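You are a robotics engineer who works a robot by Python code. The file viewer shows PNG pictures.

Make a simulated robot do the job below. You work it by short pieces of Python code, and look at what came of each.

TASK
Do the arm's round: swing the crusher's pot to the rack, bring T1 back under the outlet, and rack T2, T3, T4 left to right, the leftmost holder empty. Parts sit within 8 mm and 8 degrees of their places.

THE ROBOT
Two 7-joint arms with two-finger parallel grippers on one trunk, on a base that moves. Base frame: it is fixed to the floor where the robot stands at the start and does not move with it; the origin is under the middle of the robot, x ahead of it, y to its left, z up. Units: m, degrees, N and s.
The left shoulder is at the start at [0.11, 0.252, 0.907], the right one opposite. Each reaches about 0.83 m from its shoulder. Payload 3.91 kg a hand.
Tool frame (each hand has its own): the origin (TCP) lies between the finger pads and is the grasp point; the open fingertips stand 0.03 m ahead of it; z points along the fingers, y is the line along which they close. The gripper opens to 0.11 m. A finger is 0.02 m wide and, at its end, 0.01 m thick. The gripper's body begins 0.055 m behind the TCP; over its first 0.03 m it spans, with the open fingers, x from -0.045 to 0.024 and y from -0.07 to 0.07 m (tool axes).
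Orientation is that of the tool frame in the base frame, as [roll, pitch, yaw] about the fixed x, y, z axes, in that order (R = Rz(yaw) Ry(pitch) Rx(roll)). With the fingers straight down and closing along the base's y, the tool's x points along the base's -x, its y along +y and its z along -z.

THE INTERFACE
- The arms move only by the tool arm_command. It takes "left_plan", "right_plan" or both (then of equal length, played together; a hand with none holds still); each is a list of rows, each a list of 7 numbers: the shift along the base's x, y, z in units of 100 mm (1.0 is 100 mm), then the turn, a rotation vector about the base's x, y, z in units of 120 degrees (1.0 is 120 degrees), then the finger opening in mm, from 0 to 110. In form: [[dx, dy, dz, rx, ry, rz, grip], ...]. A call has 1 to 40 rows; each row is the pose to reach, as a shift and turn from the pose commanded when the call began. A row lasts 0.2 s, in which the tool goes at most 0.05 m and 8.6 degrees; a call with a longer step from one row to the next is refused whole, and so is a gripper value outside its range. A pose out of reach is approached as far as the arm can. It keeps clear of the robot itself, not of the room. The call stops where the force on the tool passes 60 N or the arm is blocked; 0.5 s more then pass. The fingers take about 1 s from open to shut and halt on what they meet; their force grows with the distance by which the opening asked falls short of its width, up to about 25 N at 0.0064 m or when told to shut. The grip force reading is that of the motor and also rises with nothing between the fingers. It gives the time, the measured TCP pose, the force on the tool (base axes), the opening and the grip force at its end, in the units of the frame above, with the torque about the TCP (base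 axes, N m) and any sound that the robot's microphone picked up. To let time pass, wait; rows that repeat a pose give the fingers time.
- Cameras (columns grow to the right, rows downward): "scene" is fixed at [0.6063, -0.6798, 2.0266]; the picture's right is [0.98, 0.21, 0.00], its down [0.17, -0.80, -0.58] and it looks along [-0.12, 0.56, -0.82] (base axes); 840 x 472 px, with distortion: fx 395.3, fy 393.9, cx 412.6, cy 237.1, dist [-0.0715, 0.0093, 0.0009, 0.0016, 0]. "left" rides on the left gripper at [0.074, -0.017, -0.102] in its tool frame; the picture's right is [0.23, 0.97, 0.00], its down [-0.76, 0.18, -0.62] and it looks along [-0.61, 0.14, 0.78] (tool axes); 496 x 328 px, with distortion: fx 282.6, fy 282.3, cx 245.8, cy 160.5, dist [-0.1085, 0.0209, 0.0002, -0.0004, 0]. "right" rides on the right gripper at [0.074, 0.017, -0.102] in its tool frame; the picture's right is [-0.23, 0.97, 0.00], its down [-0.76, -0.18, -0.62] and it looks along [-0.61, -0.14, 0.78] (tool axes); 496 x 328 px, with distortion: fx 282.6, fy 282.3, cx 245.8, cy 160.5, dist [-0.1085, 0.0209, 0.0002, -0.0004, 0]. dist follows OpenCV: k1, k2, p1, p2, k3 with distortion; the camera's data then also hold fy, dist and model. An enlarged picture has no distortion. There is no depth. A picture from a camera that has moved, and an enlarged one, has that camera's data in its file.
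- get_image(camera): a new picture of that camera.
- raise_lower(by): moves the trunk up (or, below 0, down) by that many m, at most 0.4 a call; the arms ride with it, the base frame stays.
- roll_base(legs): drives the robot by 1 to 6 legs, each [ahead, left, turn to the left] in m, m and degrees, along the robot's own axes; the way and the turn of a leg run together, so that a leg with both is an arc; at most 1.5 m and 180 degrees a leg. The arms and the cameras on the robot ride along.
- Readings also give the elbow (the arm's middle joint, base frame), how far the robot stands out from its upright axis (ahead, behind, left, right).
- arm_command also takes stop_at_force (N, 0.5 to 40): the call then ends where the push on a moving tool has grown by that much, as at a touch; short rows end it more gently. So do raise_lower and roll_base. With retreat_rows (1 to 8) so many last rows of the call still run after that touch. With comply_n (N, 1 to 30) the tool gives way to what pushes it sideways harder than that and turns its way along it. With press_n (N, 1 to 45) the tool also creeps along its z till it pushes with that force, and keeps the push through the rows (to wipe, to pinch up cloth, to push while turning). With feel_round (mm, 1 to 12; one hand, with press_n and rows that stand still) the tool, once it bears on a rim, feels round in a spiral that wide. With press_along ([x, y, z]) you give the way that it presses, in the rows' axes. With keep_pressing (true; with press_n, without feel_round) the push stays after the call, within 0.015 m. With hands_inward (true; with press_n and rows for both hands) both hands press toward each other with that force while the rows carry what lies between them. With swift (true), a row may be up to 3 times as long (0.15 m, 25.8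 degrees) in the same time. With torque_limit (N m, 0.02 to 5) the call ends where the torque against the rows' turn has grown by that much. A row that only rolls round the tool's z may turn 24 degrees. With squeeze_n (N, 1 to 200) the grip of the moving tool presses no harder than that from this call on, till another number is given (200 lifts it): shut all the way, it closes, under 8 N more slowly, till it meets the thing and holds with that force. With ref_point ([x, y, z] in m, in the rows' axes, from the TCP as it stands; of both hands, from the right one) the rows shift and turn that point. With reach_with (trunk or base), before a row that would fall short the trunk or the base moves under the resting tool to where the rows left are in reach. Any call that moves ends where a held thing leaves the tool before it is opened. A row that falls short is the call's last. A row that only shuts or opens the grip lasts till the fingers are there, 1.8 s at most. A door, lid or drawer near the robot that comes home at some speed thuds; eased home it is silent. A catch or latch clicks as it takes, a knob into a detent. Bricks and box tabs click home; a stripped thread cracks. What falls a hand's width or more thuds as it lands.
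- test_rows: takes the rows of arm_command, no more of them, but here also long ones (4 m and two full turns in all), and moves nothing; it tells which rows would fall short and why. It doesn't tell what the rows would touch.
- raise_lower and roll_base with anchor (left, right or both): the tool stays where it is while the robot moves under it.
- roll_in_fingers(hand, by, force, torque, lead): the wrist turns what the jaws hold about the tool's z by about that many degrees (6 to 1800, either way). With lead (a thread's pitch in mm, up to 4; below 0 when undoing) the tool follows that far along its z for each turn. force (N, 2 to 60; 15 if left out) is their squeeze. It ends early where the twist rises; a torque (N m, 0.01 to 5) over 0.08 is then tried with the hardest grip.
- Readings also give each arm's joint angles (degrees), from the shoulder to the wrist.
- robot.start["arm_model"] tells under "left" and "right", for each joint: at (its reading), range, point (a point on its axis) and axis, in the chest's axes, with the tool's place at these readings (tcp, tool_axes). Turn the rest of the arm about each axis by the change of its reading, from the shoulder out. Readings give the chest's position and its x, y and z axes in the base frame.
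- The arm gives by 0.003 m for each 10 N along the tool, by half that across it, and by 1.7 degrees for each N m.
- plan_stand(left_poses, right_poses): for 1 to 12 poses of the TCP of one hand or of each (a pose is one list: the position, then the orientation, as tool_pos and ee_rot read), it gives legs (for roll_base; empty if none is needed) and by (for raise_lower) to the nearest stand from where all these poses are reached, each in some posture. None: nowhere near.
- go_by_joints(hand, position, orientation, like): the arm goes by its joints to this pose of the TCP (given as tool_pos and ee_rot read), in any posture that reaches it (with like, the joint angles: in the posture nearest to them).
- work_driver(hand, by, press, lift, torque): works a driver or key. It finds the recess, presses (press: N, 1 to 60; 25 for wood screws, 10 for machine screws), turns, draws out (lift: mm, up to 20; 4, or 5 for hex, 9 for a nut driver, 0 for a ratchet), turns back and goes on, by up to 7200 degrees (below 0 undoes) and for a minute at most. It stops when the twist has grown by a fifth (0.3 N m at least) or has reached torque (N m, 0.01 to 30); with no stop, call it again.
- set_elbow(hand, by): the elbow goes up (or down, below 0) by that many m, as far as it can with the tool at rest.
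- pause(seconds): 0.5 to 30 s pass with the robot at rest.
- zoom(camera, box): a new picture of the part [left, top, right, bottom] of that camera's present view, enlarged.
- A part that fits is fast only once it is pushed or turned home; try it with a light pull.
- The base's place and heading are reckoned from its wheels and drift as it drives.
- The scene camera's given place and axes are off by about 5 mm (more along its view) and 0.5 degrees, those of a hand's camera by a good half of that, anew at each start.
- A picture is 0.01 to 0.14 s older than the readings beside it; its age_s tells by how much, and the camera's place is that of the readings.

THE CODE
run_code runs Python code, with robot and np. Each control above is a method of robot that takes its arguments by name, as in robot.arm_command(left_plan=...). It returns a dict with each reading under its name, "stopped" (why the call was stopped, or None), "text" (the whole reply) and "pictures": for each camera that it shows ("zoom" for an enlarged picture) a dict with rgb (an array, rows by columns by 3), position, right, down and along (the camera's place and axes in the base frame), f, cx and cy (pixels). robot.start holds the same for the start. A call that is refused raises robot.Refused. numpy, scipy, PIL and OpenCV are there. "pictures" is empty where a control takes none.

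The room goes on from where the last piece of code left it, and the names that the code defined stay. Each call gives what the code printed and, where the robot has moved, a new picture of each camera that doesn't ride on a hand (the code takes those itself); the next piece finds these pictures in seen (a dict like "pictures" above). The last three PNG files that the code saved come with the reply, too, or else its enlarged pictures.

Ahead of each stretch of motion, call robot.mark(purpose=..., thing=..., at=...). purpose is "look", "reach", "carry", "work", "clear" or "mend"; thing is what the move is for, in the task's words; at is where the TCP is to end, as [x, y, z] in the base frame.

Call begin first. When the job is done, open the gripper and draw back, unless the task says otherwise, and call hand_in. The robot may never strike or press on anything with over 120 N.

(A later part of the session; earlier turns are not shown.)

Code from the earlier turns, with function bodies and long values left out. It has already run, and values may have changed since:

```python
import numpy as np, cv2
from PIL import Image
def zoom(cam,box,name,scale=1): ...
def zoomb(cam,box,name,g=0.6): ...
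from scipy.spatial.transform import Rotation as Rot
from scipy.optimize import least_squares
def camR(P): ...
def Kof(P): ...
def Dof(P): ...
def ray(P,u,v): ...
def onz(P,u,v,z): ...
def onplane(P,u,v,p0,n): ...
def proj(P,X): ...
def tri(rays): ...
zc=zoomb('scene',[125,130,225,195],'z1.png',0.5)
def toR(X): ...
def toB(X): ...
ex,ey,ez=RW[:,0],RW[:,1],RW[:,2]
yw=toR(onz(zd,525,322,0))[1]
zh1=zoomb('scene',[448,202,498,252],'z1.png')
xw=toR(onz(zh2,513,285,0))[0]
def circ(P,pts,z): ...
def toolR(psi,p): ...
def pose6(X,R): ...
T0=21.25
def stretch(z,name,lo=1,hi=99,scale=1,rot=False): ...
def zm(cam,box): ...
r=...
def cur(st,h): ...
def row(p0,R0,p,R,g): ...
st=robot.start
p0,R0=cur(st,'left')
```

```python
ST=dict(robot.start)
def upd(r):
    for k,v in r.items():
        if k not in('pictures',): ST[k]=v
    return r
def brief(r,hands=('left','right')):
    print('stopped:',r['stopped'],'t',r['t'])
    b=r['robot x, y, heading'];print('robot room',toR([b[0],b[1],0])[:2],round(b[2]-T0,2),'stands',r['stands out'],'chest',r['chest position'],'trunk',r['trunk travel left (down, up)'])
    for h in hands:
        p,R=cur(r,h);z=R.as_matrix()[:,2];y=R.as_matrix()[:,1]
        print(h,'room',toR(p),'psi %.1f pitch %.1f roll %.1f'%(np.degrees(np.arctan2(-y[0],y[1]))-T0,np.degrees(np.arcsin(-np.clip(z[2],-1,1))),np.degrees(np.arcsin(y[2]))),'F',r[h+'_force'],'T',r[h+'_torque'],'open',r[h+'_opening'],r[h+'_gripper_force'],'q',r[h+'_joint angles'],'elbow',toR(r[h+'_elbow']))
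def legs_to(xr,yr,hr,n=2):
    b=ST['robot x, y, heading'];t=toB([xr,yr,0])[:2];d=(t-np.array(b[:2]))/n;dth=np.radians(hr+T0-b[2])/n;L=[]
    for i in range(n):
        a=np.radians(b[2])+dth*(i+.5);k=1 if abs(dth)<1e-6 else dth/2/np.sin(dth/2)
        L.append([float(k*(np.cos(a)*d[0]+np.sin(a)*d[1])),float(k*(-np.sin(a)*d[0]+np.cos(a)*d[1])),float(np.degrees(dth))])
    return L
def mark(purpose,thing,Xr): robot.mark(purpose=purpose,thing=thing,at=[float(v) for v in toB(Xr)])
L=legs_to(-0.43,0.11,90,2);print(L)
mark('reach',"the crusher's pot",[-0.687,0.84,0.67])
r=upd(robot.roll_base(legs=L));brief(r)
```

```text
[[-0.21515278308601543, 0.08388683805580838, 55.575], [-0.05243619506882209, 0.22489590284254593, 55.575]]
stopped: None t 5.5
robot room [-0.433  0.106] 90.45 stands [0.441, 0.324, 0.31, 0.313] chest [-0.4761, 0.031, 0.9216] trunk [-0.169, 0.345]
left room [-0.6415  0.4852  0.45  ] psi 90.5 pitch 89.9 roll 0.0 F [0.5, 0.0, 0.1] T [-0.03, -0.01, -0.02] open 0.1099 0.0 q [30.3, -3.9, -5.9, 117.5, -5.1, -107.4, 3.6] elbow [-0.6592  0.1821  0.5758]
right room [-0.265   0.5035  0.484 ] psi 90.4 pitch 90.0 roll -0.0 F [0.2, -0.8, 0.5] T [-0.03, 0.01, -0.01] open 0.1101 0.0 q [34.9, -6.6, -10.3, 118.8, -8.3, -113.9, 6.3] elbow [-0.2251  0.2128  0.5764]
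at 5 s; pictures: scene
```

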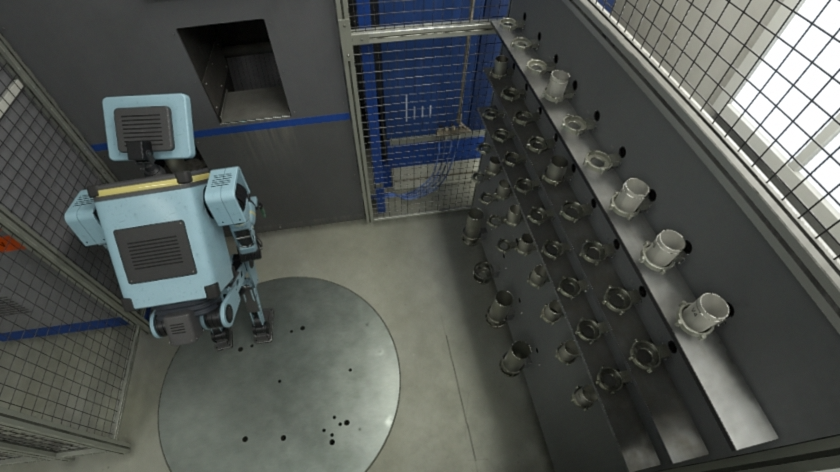

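```python
from scipy.spatial.transform import Slerp
CMD={}
def path_rows(h,wps,v=0.04,w=7.5,n=None,blend=0.0,g0=None):
    # wps: list of (room pos, psi_room, pitch, grip)
    p0,R0=cur(ST,h)
    Ps=[p0]+[toB(a[0]) for a in wps];Rs=[R0]+[toolR(a[1]+T0,a[2]) if not isinstance(a[1],Rot) else a[1] for a in wps]
    G=[wps[0][3] if g0 is None else g0]+[a[3] for a in wps]
    vs=v if hasattr(v,'__len__') else [v]*len(wps)
    d=[max(np.linalg.norm(Ps[i+1]-Ps[i])/vs[i],np.degrees((Rs[i+1]*Rs[i].inv()).magnitude())/w,1e-3) for i in range(len(wps))]
    T=np.r_[0,np.cumsum(d)];N=int(np.ceil(T[-1]))+1 if n is None else n
    wt=np.ones(N)
    if N>=3: wt[0]=wt[-1]=0.5
    ts=np.minimum(np.cumsum(wt)/wt.sum()*T[-1],T[-1])
    sl=Slerp(T,Rot.concatenate(Rs));Ps=np.array(Ps)
    return [row(p0,R0,[np.interp(t,T,Ps[:,k]) for k in range(3)],sl(t),np.interp(t,T,G)) for t in ts]
def go(h,wps,v=0.04,w=7.5,test=True,**kw):
    rows=path_rows(h,wps,v,w)
    if test:
        t=robot.test_rows(**{h+'_plan':rows})['text']
        if 'every row is in reach' not in t: print('NOT MOVED',t);return None
    r=upd(robot.arm_command(**{h+'_plan':rows},**kw));brief(r,(h,));return r
def show(P,name,g=0.55,scale=2,rot=False):
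    a=(255*(P['rgb']/255.)**g).astype(np.uint8);im=Image.fromarray(a)
    im=im.resize((int(im.width*scale),int(im.height*scale)),Image.LANCZOS)
    if rot: im=im.rotate(180)
    im.save(name)
def pic(c): return robot.get_image(camera=c)['pictures'][c]
r=go('left',[([-0.672,0.59,0.635],90,36,110)])
A1=pic('left');show(A1,'z1.png')
```

```text
stopped: None t 7.8
robot room [-0.4332  0.106 ] 90.45 stands [0.516, 0.324, 0.309, 0.313] chest [-0.4765, 0.0306, 0.9216] trunk [-0.169, 0.345]
left room [-0.6705  0.5888  0.6351] psi 90.0 pitch 36.0 roll -0.1 F [-0.5, -0.6, 1.2] T [0.01, -0.01, 0.01] open 0.1099 0.1 q [29.6, 0.7, -4.3, 140.4, -3.4, -75.1, 3.0] elbow [-0.6867  0.179   0.5735]
at 8 s; pictures: scene, z1.png
```

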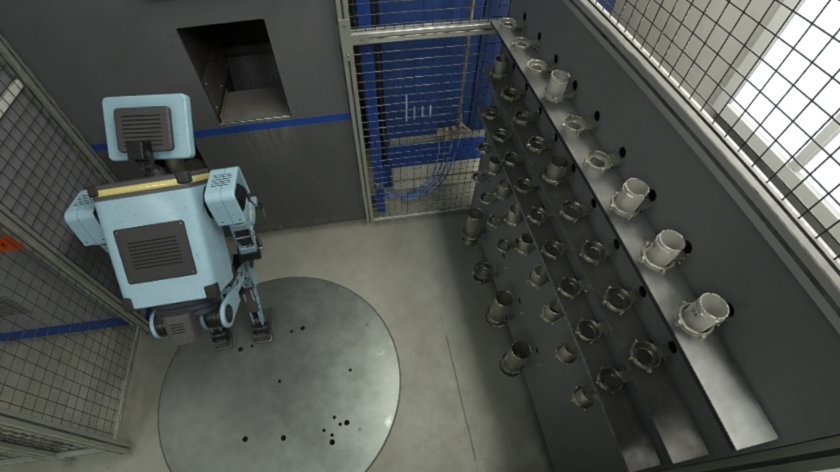

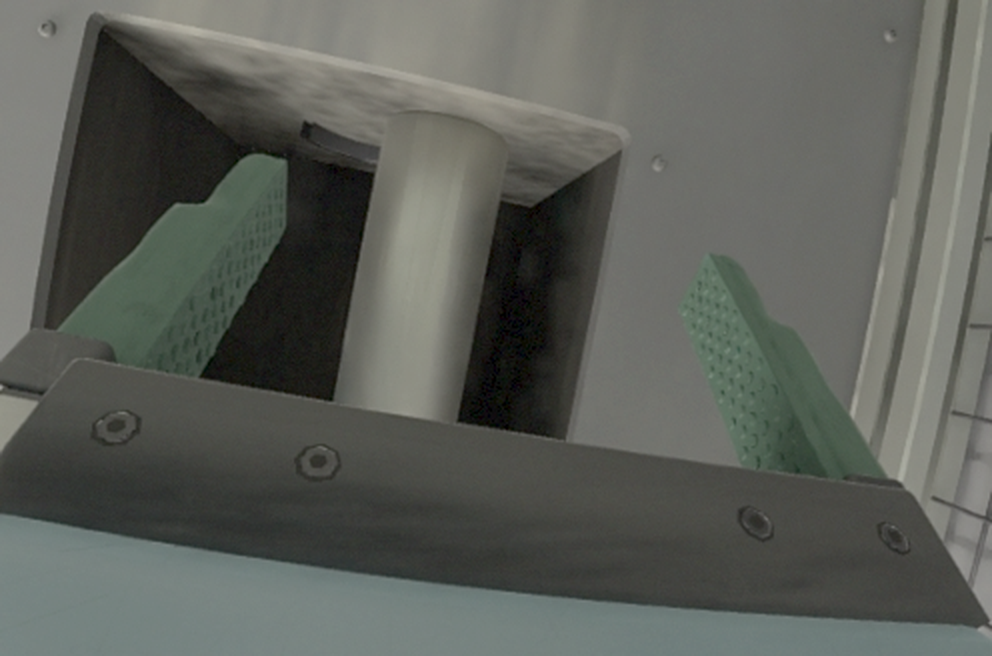

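```python
A1a=zm('left',[135,30,275,110]);show(A1a,'z1.png')
A1b=zm('left',[0,0,90,60]);show(A1b,'z2.png')
A1c=zm('left',[260,45,350,110]);show(A1c,'z3.png')
A1d=zm('left',[150,50,270,215])
for uv in ((46,29),(658,162),(92,12),(630,130)):
    print(uv,toR(onplane(A1,uv[0]/2-.25,uv[1]/2-.25,ey*yw,ey)))
for uv in ((733,341),(280,392),(95,156),(596,103)): print('scene screws',toR(onplane(zc,*uv,ey*yw,ey)))
```

```text
(46, 29) [-0.4509  0.7504  0.5441]
(658, 162) [-0.7665  0.7504  0.546 ]
(92, 12) [-0.4715  0.7504  0.5317]
(630, 130) [-0.7479  0.7504  0.533 ]
scene screws [-0.473   0.7504  0.5371]
scene screws [-0.8025  0.7504  0.5379]
scene screws [-0.8005  0.7504  0.7705]
scene screws [-0.4714  0.7504  0.7705]
at 8 s; pictures: z1.png, z2.png, z3.png
```

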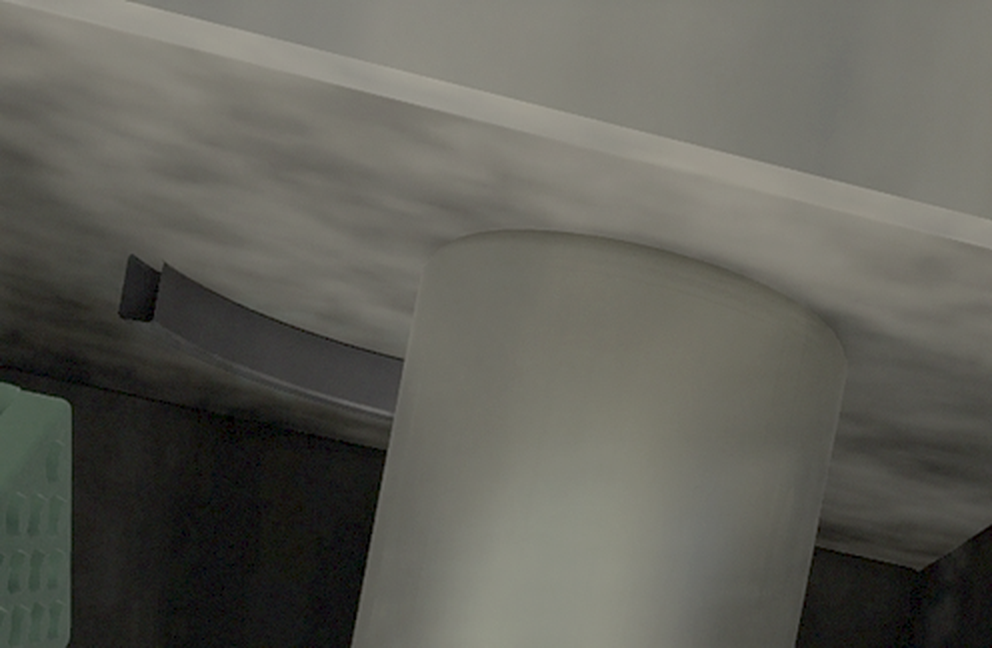

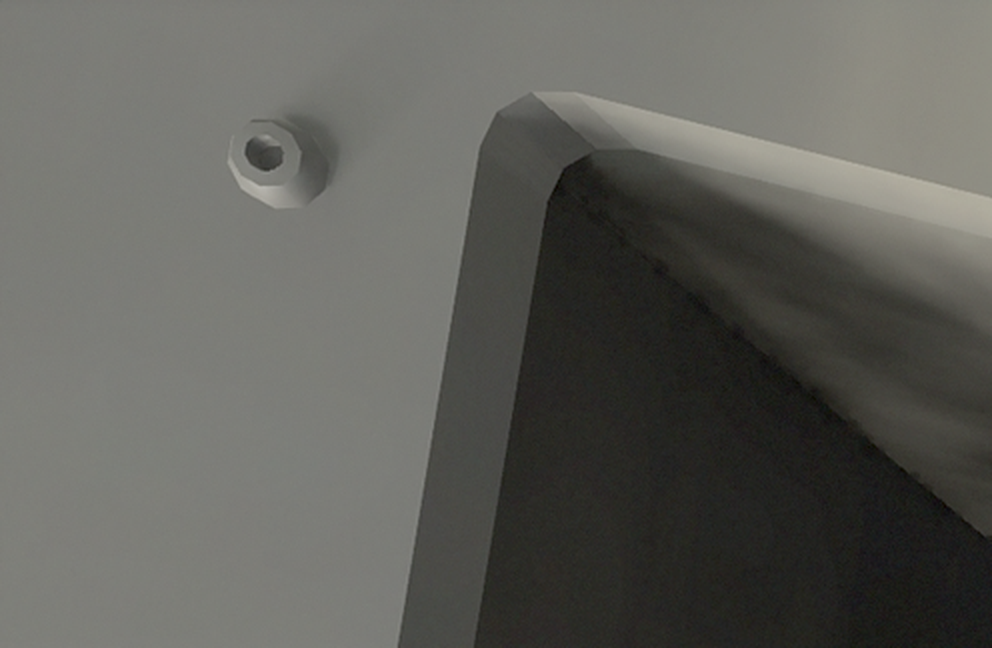

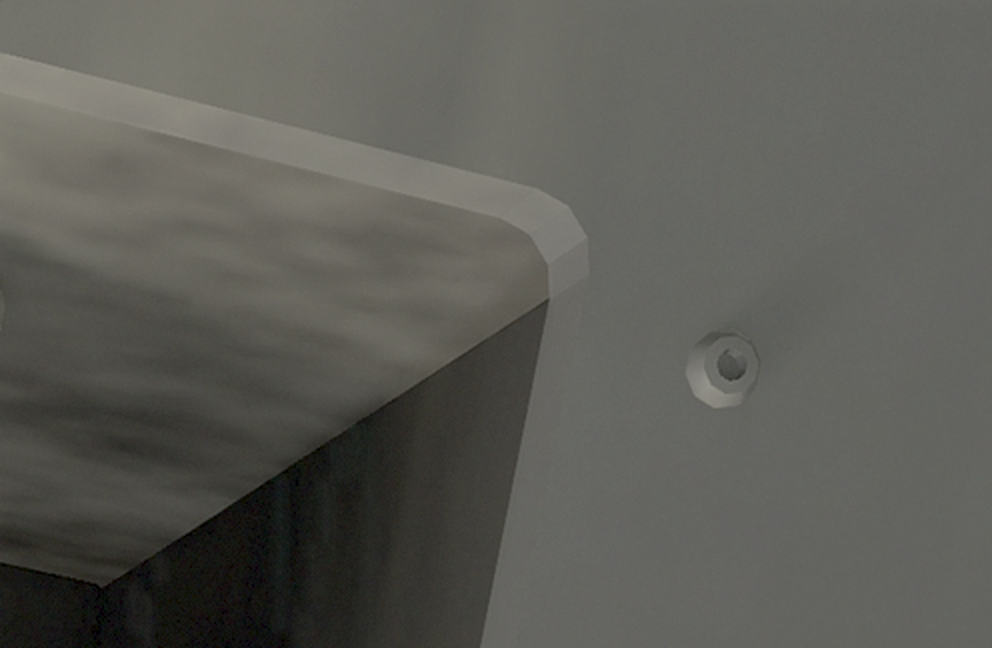

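```python
def h2(p): return (p[0]/2-.25,p[1]/2-.25)
def cyl(P,L,Rr,rad):
    o=toR(P['position'])
    def ang(p):
        d=toR(ray(P,*p)[1]);return np.arctan2(d[1],d[0])
    a=np.array([ang(p) for p in L]);b=np.array([ang(p) for p in Rr])
    m=(a.mean()+b.mean())/2;hw=abs(a.mean()-b.mean())/2;D=rad/np.sin(hw)
    return o[:2]+D*np.array([np.cos(m),np.sin(m)]),np.degrees(a),np.degrees(b),o
print(cyl(A1a,[h2((424,275)),h2((353,645))],[h2((846,375)),h2((797,645))],0.0425))
for y in (0.755,0.76,0.765):
    a=toR(onplane(A1b,*h2((264,152)),ey*(y-.003),ey));b=toR(onplane(A1c,*h2((731,365)),ey*(y-.003),ey))
    print(y,a,b,np.linalg.norm(a-b),'sill',toR(onplane(A1b,*h2((780,142)),ey*y,ey)),toR(onplane(A1c,*h2((300,127)),ey*y,ey)),'sides',toR(onplane(A1b,*h2((440,385)),ey*y,ey)),toR(onplane(A1c,*h2((588,260)),ey*y,ey)))
for z in (0.524,0.528,0.532):
    print(z,circ(A1a,[h2(p) for p in [(435,252),(470,235),(530,230),(620,238),(700,259),(780,294),(830,328)]],z),circ(A1a,[h2(p) for p in [(164,262),(220,296),(290,326),(350,346),(402,359)]],z))
```

```text
(array([-0.6562,  0.8536]), array([84.1723, 84.051 ]), array([96.6236, 96.671 ]), array([-0.6536,  0.4644,  0.6363]))
0.755 [-0.4492  0.752   0.5425] [-0.7688  0.752   0.5456] 0.3195458446477468 sill [-0.4954  0.755   0.5279] [-0.716   0.755   0.5302] sides [-0.4668  0.755   0.5609] [-0.7511  0.755   0.5369]
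0.76 [-0.4457  0.757   0.5408] [-0.7708  0.757   0.544 ] 0.3251007662071941 sill [-0.4926  0.76    0.526 ] [-0.717   0.76    0.5283] sides [-0.4636  0.76    0.5596] [-0.7528  0.76    0.5352]
0.765 [-0.4421  0.762   0.5392] [-0.7728  0.762   0.5424] 0.3306556877666409 sill [-0.4899  0.765   0.5242] [-0.7181  0.765   0.5265] sides [-0.4604  0.765   0.5583] [-0.7545  0.765   0.5335]
0.524 (array([-0.6556,  0.8651]), np.float64(0.040964948679310824), np.float64(0.0005976338610344646)) (array([-0.6047,  0.9006]), np.float64(0.05370716022631346), np.float64(0.00025069305203954766))
0.528 (array([-0.6555,  0.8508]), np.float64(0.03950582316982887), np.float64(0.0005763468134462819)) (array([-0.6064,  0.885 ]), np.float64(0.051794171438184065), np.float64(0.00024176364680223022))
0.532 (array([-0.6555,  0.8366]), np.float64(0.03804669766032119), np.float64(0.0005550597658582533)) (array([-0.6082,  0.8695]), np.float64(0.04988118265007865), np.float64(0.00023283424156475273))
at 8 s; pictures: none, as the robot has not moved
```

```python
mark('reach',"the crusher's pot",[-0.656,0.848,0.677])
r=go('left',[([-0.656,0.645,0.677],90,10,110)])
A2=pic('left');show(A2,'z1.png',0.45,rot=True)
```

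```text
stopped: None t 9.2
robot room [-0.4332  0.106 ] 90.45 stands [0.573, 0.324, 0.308, 0.313] chest [-0.4765, 0.0306, 0.9216] trunk [-0.169, 0.345]
left room [-0.6571  0.6459  0.6762] psi 90.0 pitch 10.1 roll -0.1 F [0.2, -0.2, -0.7] T [-0.02, 0.01, 0.02] open 0.1099 0.0 q [30.0, -1.1, -6.0, 132.0, -8.4, -41.7, 5.1] elbow [-0.6779  0.1815  0.574 ]
at 9 s; pictures: scene, z1.png
```

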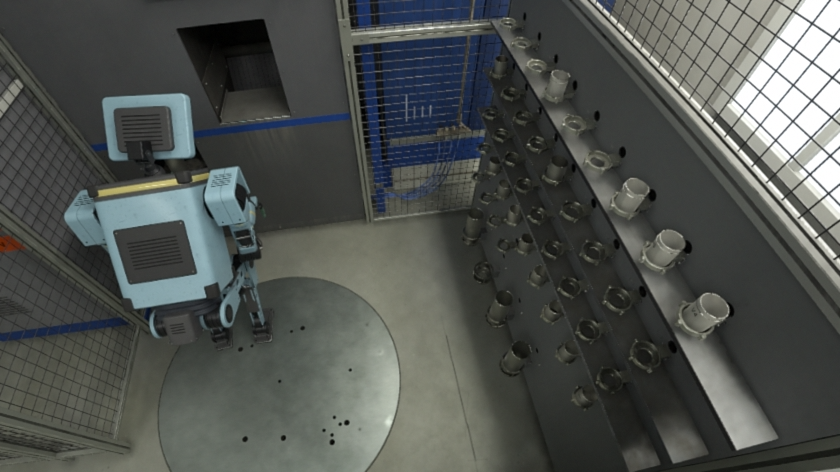

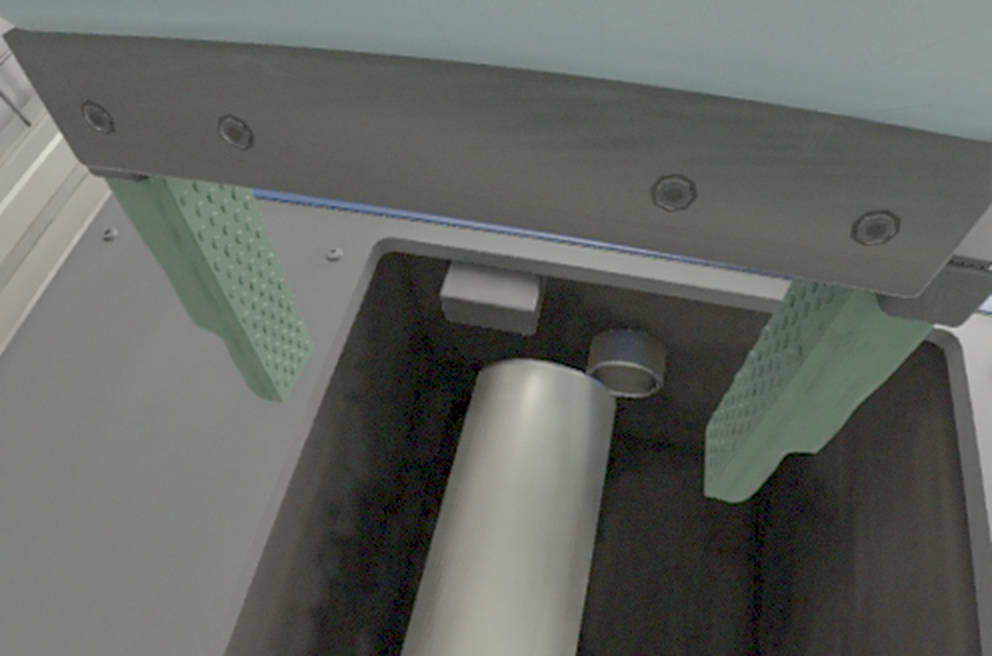

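```python
A2a=zm('left',[150,115,290,210]);show(A2a,'z1.png',0.45)
A2b=zm('left',[165,0,315,150]);show(A2b,'z2.png',0.45)
A2c=zm('left',[280,175,350,220]);show(A2c,'z3.png',0.45)
```

```text
at 9 s; pictures: z1.png, z2.png, z3.png
```

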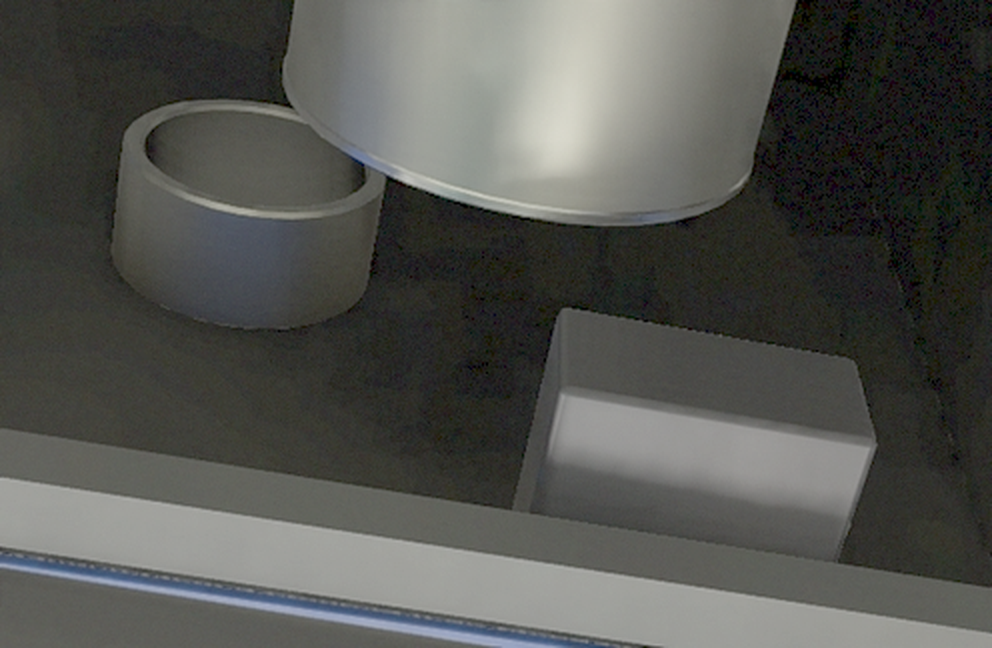

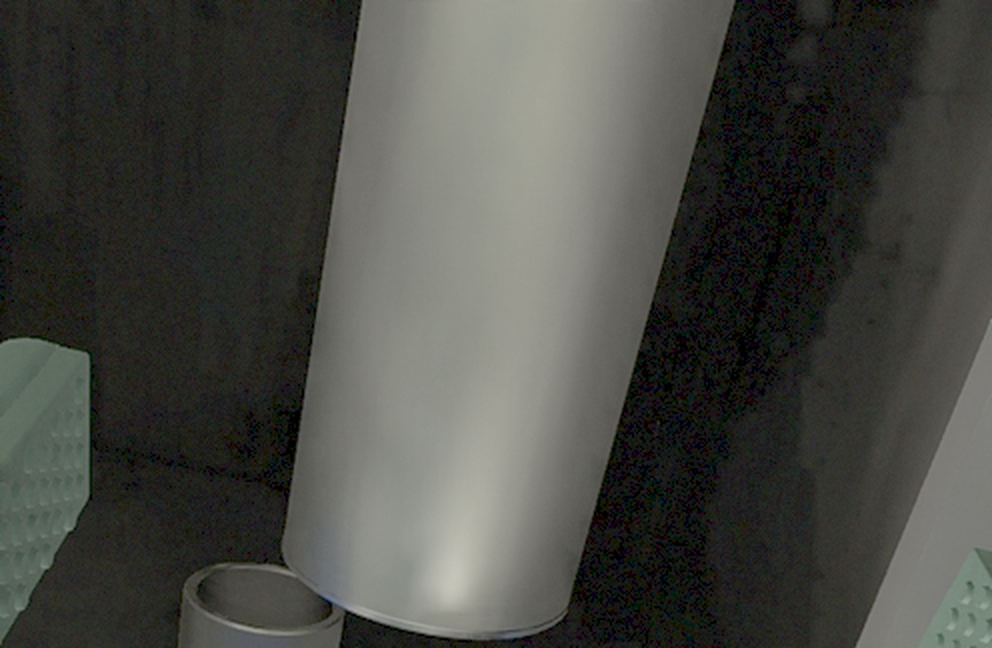

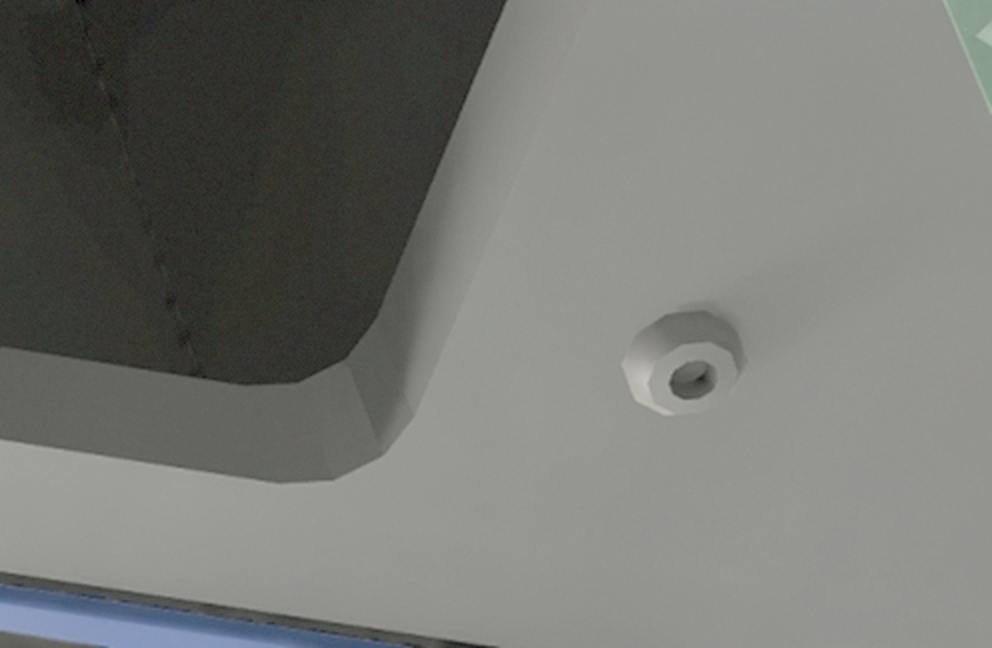

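```python
for rad in (0.041,0.042,0.043):
    print(rad,cyl(A1a,[h2((424,275)),h2((353,645))],[h2((846,375)),h2((797,645))],rad)[0],cyl(A2b,[h2((360,2)),h2((286,530))],[h2((734,2)),h2((573,585))],rad))
for z in (0.735,0.74,0.745,0.75):
    print('rim',z,circ(A2a,[h2(p) for p in [(286,90),(320,133),(400,180),(500,213),(610,226),(700,215),(745,185)]],z))
for z in (0.76,0.77,0.78):
    print('outlet',z,circ(A2a,[h2(p) for p in [(122,145),(150,112),(220,99),(280,106),(150,182),(210,208),(285,219),(355,208),(384,180)]],z))
for y in (0.762,):
    print('top edge',toR(onplane(A2a,*h2((500,563)),ey*y,ey)),'screw',toR(onplane(A2c,*h2((692,380)),ey*(y-.003),ey)))
for y in (0.775,0.785,0.795):
    print('box',y,toR(onplane(A2a,*h2((563,388)),ey*y,ey)),toR(onplane(A2a,*h2((875,440)),ey*y,ey)),'| scene',toR(onplane(zc,192,137,ey*(y-.012),ey)),toR(onplane(zc,268,129,ey*(y-.012),ey)))
```

```text
0.041 [-0.6561  0.8399] (array([-0.6559,  0.8382]), array([85.233 , 85.2588]), array([100.589 , 100.4634]), array([-0.6404,  0.5302,  0.6233]))
0.042 [-0.6562  0.8491] (array([-0.6563,  0.8457]), array([85.233 , 85.2588]), array([100.589 , 100.4634]), array([-0.6404,  0.5302,  0.6233]))
0.043 [-0.6562  0.8582] (array([-0.6566,  0.8533]), array([85.233 , 85.2588]), array([100.589 , 100.4634]), array([-0.6404,  0.5302,  0.6233]))
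rim 0.735 (array([-0.6541,  0.797 ]), np.float64(0.0354907780675602), np.float64(0.00021791246489292107))
rim 0.74 (array([-0.6547,  0.8089]), np.float64(0.03707944315565706), np.float64(0.00022766682769027335))
rim 0.745 (array([-0.6553,  0.8208]), np.float64(0.03866810824372233), np.float64(0.00023742119048761757))
rim 0.75 (array([-0.6559,  0.8328]), np.float64(0.040256773331785956), np.float64(0.0002471755532849576))
outlet 0.76 (array([-0.6137,  0.8173]), np.float64(0.021407614967926005), np.float64(0.0002688810786623055))
outlet 0.77 (array([-0.6118,  0.8383]), np.float64(0.022973643860961852), np.float64(0.0002885505065088386))
outlet 0.78 (array([-0.6098,  0.8593]), np.float64(0.02453967275400695), np.float64(0.0003082199343553965))
top edge [-0.6623  0.762   0.7924] screw [-0.7731  0.759   0.7735]
box 0.775 [-0.6669  0.775   0.7683] [-0.7156  0.775   0.7679] | scene [-0.742   0.763   0.7678] [-0.6922  0.763   0.7678]
box 0.785 [-0.668   0.785   0.7742] [-0.7187  0.785   0.7738] | scene [-0.7485  0.773   0.7601] [-0.6985  0.773   0.76  ]
box 0.795 [-0.6691  0.795   0.7802] [-0.7218  0.795   0.7797] | scene [-0.7551  0.783   0.7523] [-0.7047  0.783   0.7523]
at 9 s; pictures: none, as the robot has not moved
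```

```python
print('box back',toR(onz(A2a,*h2((565,309)),0.768)),toR(onz(A2a,*h2((855,358)),0.768)))
def gogrip(h,wps,v=0.04,w=7.5,grip=0,**kw):
    rows=path_rows(h,wps,v,w)
    t=robot.test_rows(**{h+'_plan':rows})['text']
    if 'every row is in reach' not in t: print('NOT MOVED',t);return None
    rows.append(rows[-1][:6]+[float(grip)])
    r=upd(robot.arm_command(**{h+'_plan':rows},**kw));brief(r,(h,));return r
r=gogrip('left',[([-0.6565,0.80,0.677],90,10,110),([-0.6565,0.844,0.677],90,10,110)],v=[0.035,0.018])
A3=pic('left');show(A3,'z1.png',0.5)
```

```text
box back [-0.6669  0.7991  0.768 ] [-0.7157  0.8003  0.768 ]
stopped: None t 12.5
robot room [-0.4332  0.106 ] 90.45 stands [0.771, 0.324, 0.309, 0.313] chest [-0.4766, 0.0306, 0.9216] trunk [-0.169, 0.345]
left room [-0.6558  0.8446  0.6797] psi 90.1 pitch 9.7 roll 0.1 F [-0.2, 0.5, -0.4] T [-0.02, 0.02, 0.0] open 0.0 19.3 q [62.7, -1.8, -3.8, 92.7, -6.6, -34.6, 5.8] elbow [-0.674   0.366   0.6084]
at 13 s; pictures: scene, z1.png
```

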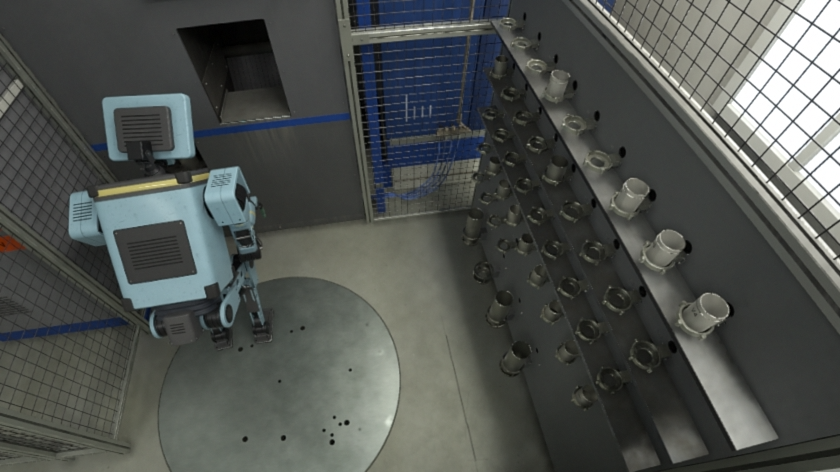

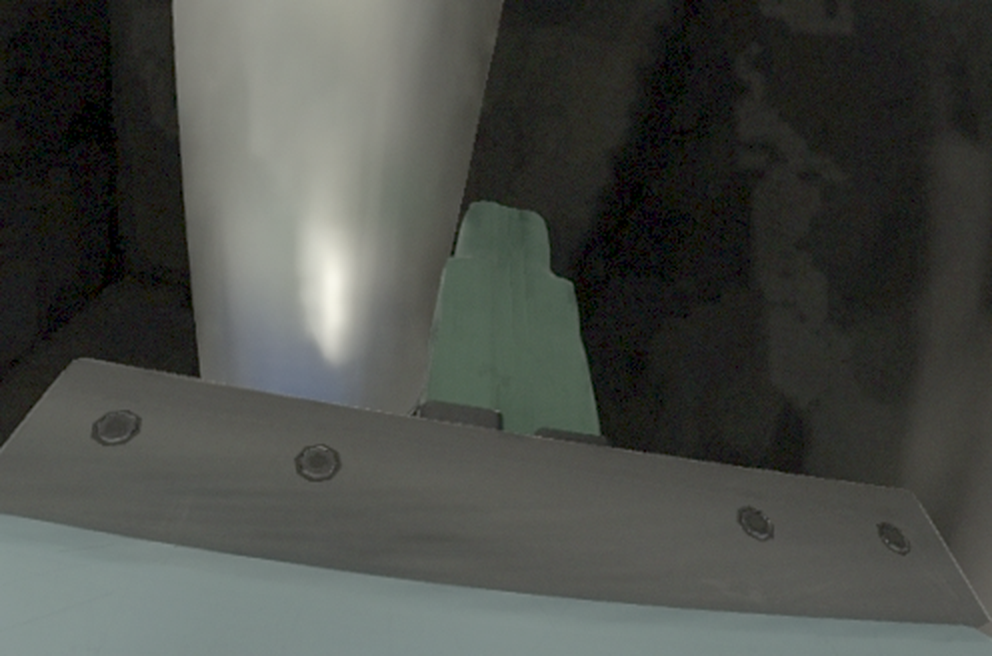

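```python
print(r['text'])
for rad in (0.0425,0.045,0.05):
    print(cyl(A3,[h2((173,5)),h2((186,200)),h2((201,370))],[h2((503,5)),h2((466,195))],rad))
B=pic('left');show(B,'z1.png',0.4)
stretch(zm('scene',[130,120,290,230]),'z2.png')
print(r['pictures'].keys())
```

```text
t: 12.5
left_tool_pos: [-0.9173, 0.5495, 0.6797]
left_ee_rot: [179.6, 80.3, -69.0]
left_force: [-0.2, 0.5, -0.4]
left_torque: [-0.02, 0.02, 0.0]
left_opening: 0.0
left_gripper_force: 19.3
left_joint angles: [62.7, -1.8, -3.8, 92.7, -6.6, -34.6, 5.8]
left_elbow: [-0.7608, 0.0968, 0.6084]
right_tool_pos: [-0.43, 0.373, 0.4842]
right_ee_rot: [-180.0, 0.0, -68.4]
right_force: [-0.1, 0.4, -0.2]
right_torque: [0.02, -0.01, 0.0]
right_opening: 0.1101
right_gripper_force: 0.1
right_joint angles: [34.9, -6.6, -10.3, 118.8, -8.2, -113.9, 6.3]
right_elbow: [-0.2888, 0.1168, 0.5759]
left joints allow a turn about the tool's z of: [310.0, -50.0]
trunk travel left (down, up): [-0.169, 0.345]
robot x, y, heading: [-0.4422, -0.0582, 111.7]
stands out: [0.771, 0.324, 0.309, 0.313]
chest position: [-0.4766, 0.0306, 0.9216]
chest axes: [[-0.2803, 0.7033, -0.6533], [-0.9289, -0.3702, 0.0], [-0.2419, 0.6069, 0.7571]]
(array([-0.6069,  0.9094]), array([65.0199, 66.0744, 67.0847]), array([92.9244, 93.2931]), array([-0.6398,  0.7307,  0.625 ]))
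(array([-0.605 ,  0.9199]), array([65.0199, 66.0744, 67.0847]), array([92.9244, 93.2931]), array([-0.6398,  0.7307,  0.625 ]))
(array([-0.6011,  0.9409]), array([65.0199, 66.0744, 67.0847]), array([92.9244, 93.2931]), array([-0.6398,  0.7307,  0.625 ]))
dict_keys([])
at 15 s; pictures: z1.png, z2.png
```

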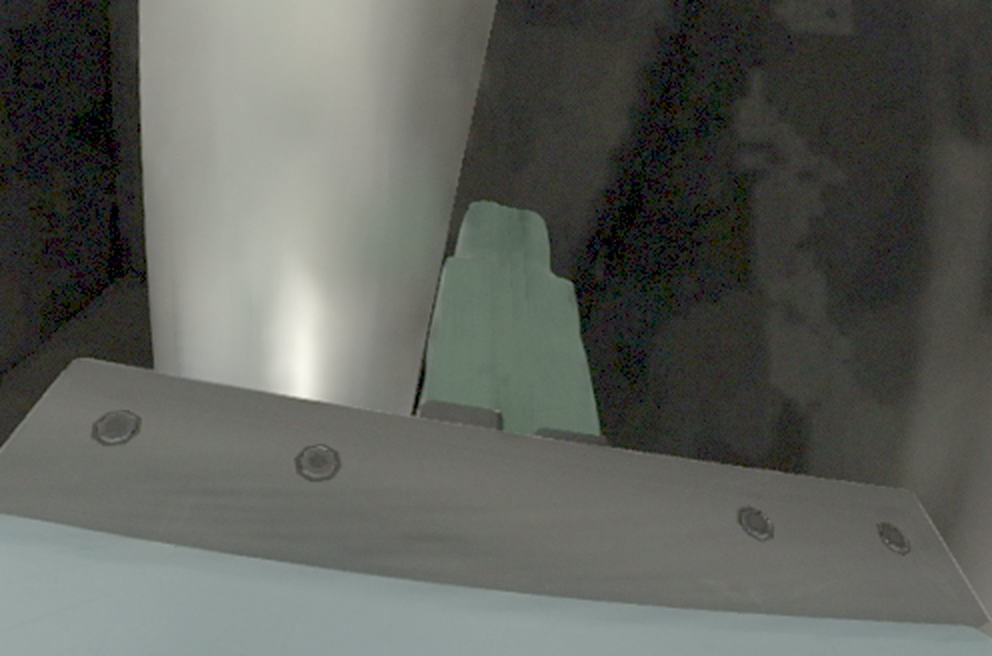

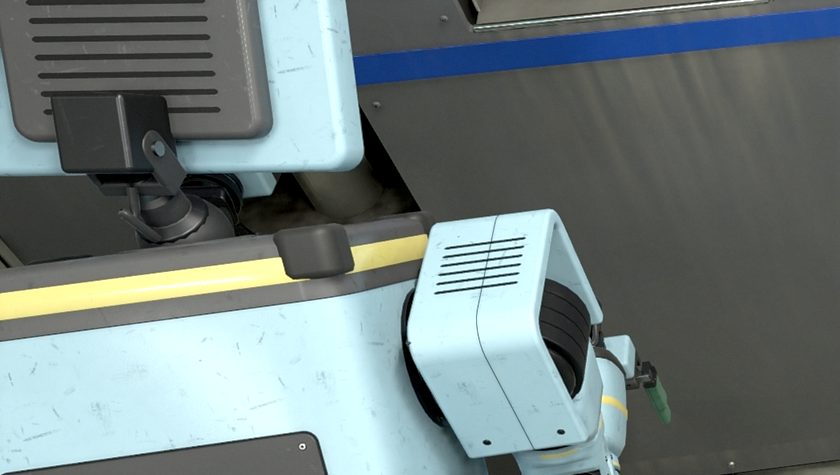

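```python
B=pic('left')
print(np.abs(B['rgb'].astype(int)-pic('left')['rgb']).mean())
for rad in (0.041,0.0425,0.045):
    print(cyl(B,[h2((139,5)),h2((143,200)),h2((154,362))],[h2((497,5)),h2((456,205)),h2((414,405))],rad))
im=cv2.resize((255*(A2['rgb']/255.)**.45).astype(np.uint8),None,fx=2,fy=2)
pA=toB([-0.6571,0.6459,0.6762]);RA=toolR(90+T0,10.1)
for y in (-.055,.055):
    for x in (-.01,.01):
        for z in (0.03,0,-0.03):
            u=proj(A2,pA+RA.apply([x,y,z]))[0]*2+.5;cv2.circle(im,(int(u[0]),int(u[1])),3,(255,0,0),-1)
Image.fromarray(im).save('z1.png')
zs=zm('scene',[168,158,218,190]);show(zs,'z2.png',0.45,1)
show(B,'z3.png',0.4)
```

```text
2.008959890506163
(array([-0.6052,  0.8851]), array([62.4567, 62.3215, 62.3286]), array([92.3894, 92.4909, 92.3056]), array([-0.6398,  0.7307,  0.6249]))
(array([-0.6039,  0.8908]), array([62.4567, 62.3215, 62.3286]), array([92.3894, 92.4909, 92.3056]), array([-0.6398,  0.7307,  0.6249]))
(array([-0.6018,  0.9002]), array([62.4567, 62.3215, 62.3286]), array([92.3894, 92.4909, 92.3056]), array([-0.6398,  0.7307,  0.6249]))
at 15 s; pictures: z1.png, z2.png, z3.png
```

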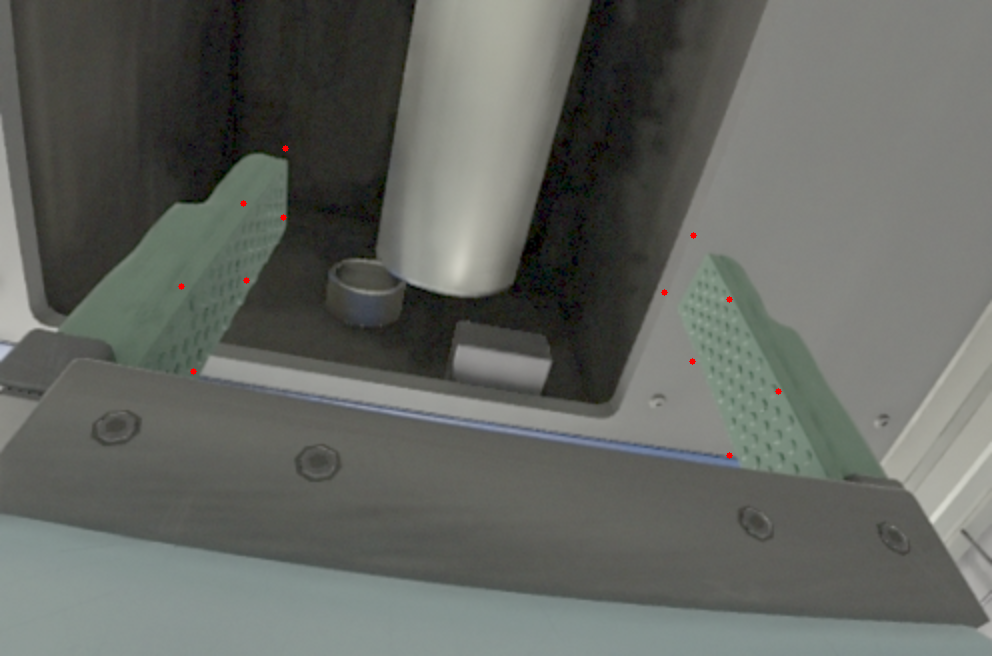

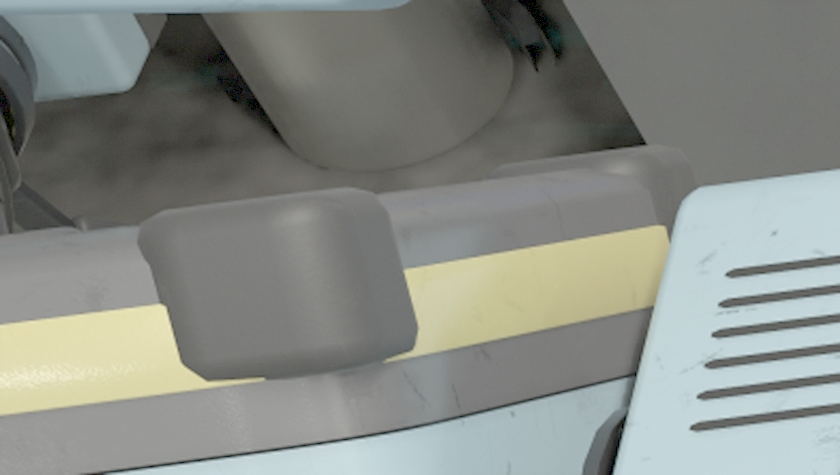

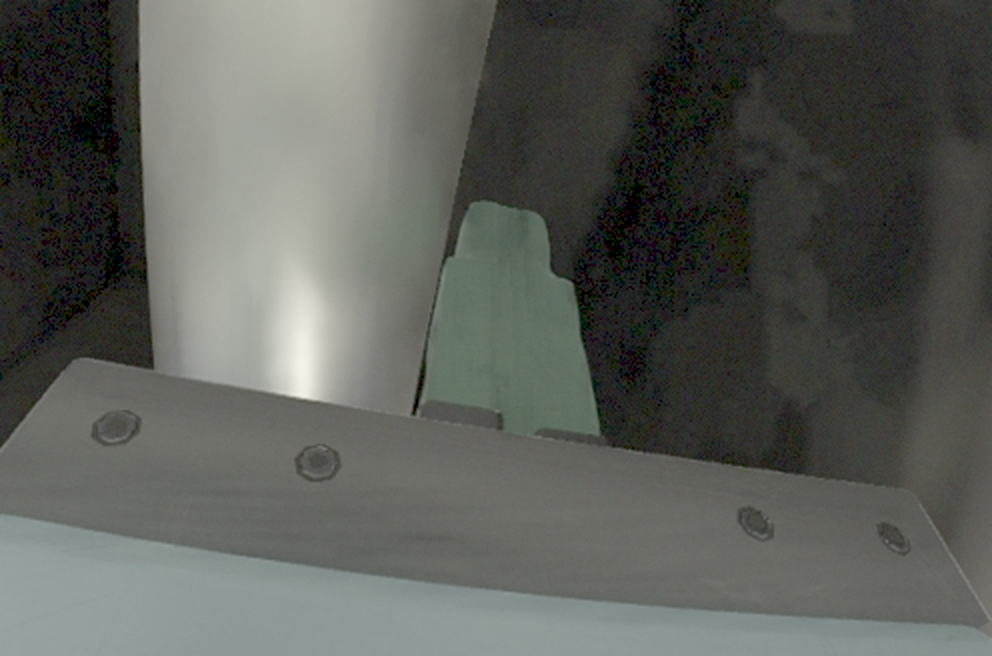

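```python
mark('mend',"the crusher's pot",[-0.604,0.885,0.677])
rows=path_rows('left',[([-0.656,0.815,0.679],90,10,0),([-0.64,0.802,0.678],90,10,110),([-0.604,0.802,0.677],90,10,110)],v=[0.02,0.015,0.011])
r=upd(robot.arm_command(left_plan=rows));brief(r,('left',))
B2=pic('left');show(B2,'z1.png',0.45)
```

```text
stopped: None t 17.1
robot room [-0.4332  0.106 ] 90.45 stands [0.73, 0.324, 0.315, 0.313] chest [-0.4765, 0.0307, 0.9216] trunk [-0.169, 0.345]
left room [-0.6052  0.8026  0.6757] psi 90.0 pitch 10.0 roll 0.1 F [0.5, -0.8, -0.4] T [0.03, -0.04, -0.01] open 0.1101 0.0 q [55.9, -9.3, -6.1, 100.6, -15.0, -36.8, 6.1] elbow [-0.6316  0.331   0.6004]
at 17 s; pictures: scene, z1.png
```

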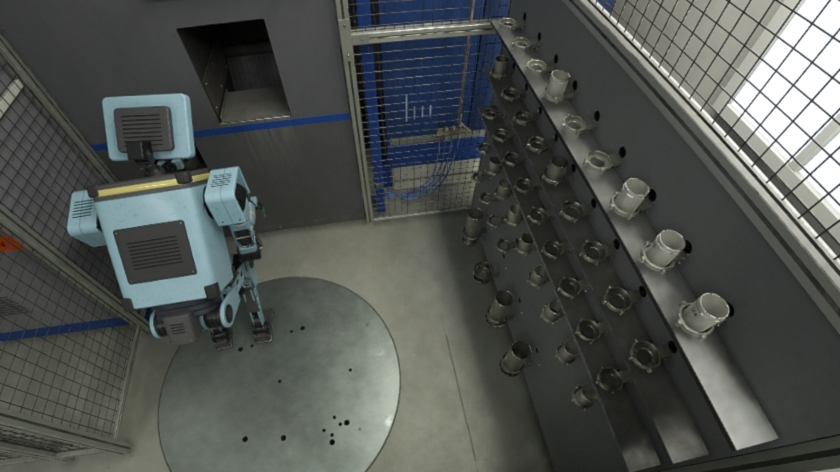

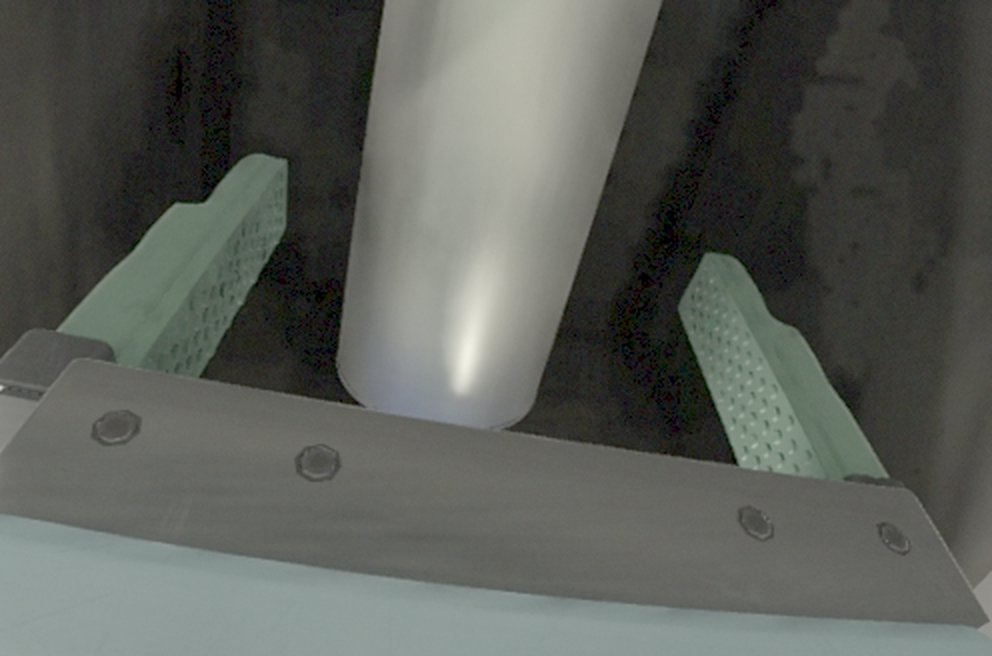

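```python
def fitcyl(obs,x0,rad=None):
    rs=[]
    for Pp,pts in obs:
        for p in pts:
            o,d=ray(Pp,*p);o=toR(o)[:2];d=toR(d)[:2];rs.append((o,d/np.linalg.norm(d)))
    def f(x):
        r_=x[2] if rad is None else rad
        return [abs((x[0]-o[0])*d[1]-(x[1]-o[1])*d[0])-r_ for o,d in rs]
    s=least_squares(f,list(x0)+([0.0425] if rad is None else []));return s.x,np.abs(s.fun).max()
oB=(B,[h2(p) for p in [(139,5),(143,200),(154,362),(497,5),(456,205),(414,405)]])
oB2=(B2,[h2(p) for p in [(383,3),(360,180),(339,355),(661,3),(599,200),(538,395)]])
print(fitcyl([oB,oB2],[-0.604,0.89]),fitcyl([oB2],[-0.604,0.89],0.0425))
```

```text
(array([-0.6037,  0.892 ,  0.0428]), np.float64(0.00034833380313673695)) (array([-0.6036,  0.8904]), np.float64(0.0003460883591428418))
at 17 s; pictures: none, as the robot has not moved
```

```python
r=go('left',[([-0.604,0.885,0.676],90,10,110)],v=0.015)
B3=pic('left');show(B3,'z1.png',0.45)
```

```text
stopped: None t 18.9
robot room [-0.4332  0.106 ] 90.45 stands [0.812, 0.324, 0.316, 0.313] chest [-0.4766, 0.0306, 0.9216] trunk [-0.169, 0.345]
left room [-0.6027  0.8849  0.673 ] psi 90.0 pitch 10.0 roll 0.1 F [0.3, -0.8, 0.3] T [0.01, 0.04, 0.0] open 0.1101 0.0 q [69.7, -9.7, -2.9, 79.6, -16.1, -29.4, 8.1] elbow [-0.6292  0.3989  0.6348]
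at 19 s; pictures: scene, z1.png
```

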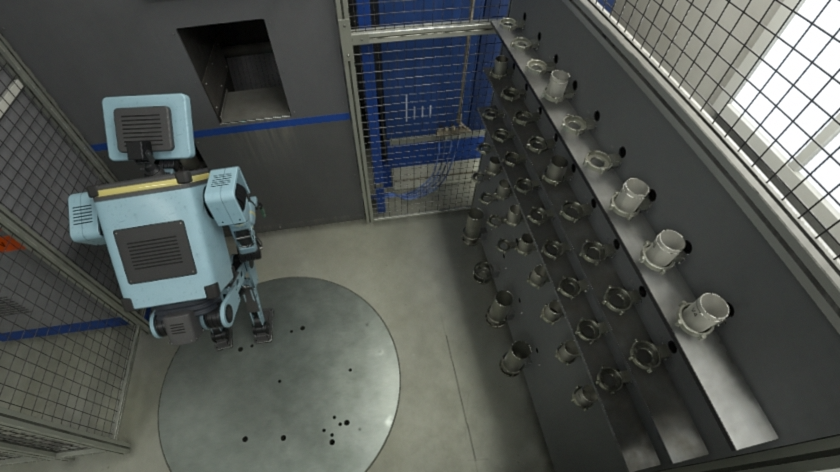

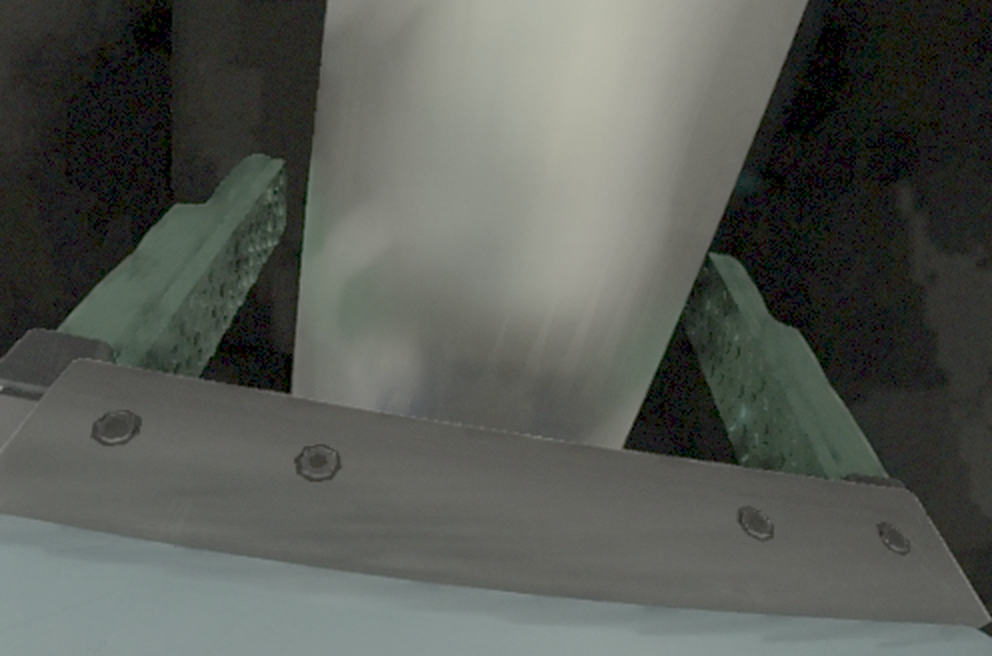

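```python
oB3=(B3,[h2(p) for p in [(326,3),(307,200),(292,390),(808,3),(731,200),(626,442)]])
print(fitcyl([oB,oB2,oB3],[-0.604,0.89]),fitcyl([oB3],[-0.604,0.89],0.0428))
c=fitcyl([oB3],[-0.604,0.89],0.0428)[0]
if np.linalg.norm(c-[-0.6037,0.892])<0.005:
    mark('reach',"the crusher's pot",[-0.604,0.885,0.674])
    r=upd(robot.arm_command(left_plan=[[0,0,0,0,0,0,0]]));brief(r,('left',))
    B4=pic('left');show(B4,'z1.png',0.45)
```

```text
(array([-0.6035,  0.8931,  0.0431]), np.float64(0.0005993113218444382)) (array([-0.603 ,  0.8922]), np.float64(0.00014709599167454096))
stopped: None t 20.1
robot room [-0.4332  0.106 ] 90.45 stands [0.812, 0.324, 0.315, 0.313] chest [-0.4764, 0.0307, 0.9216] trunk [-0.169, 0.345]
left room [-0.603   0.8847  0.6738] psi 89.8 pitch 10.2 roll -0.0 F [2.6, 1.0, 0.2] T [0.06, -0.04, -0.05] open 0.0847 24.5 q [69.7, -9.6, -3.0, 79.6, -15.7, -29.5, 8.1] elbow [-0.6292  0.3989  0.6348]
at 20 s; pictures: scene, z1.png
```

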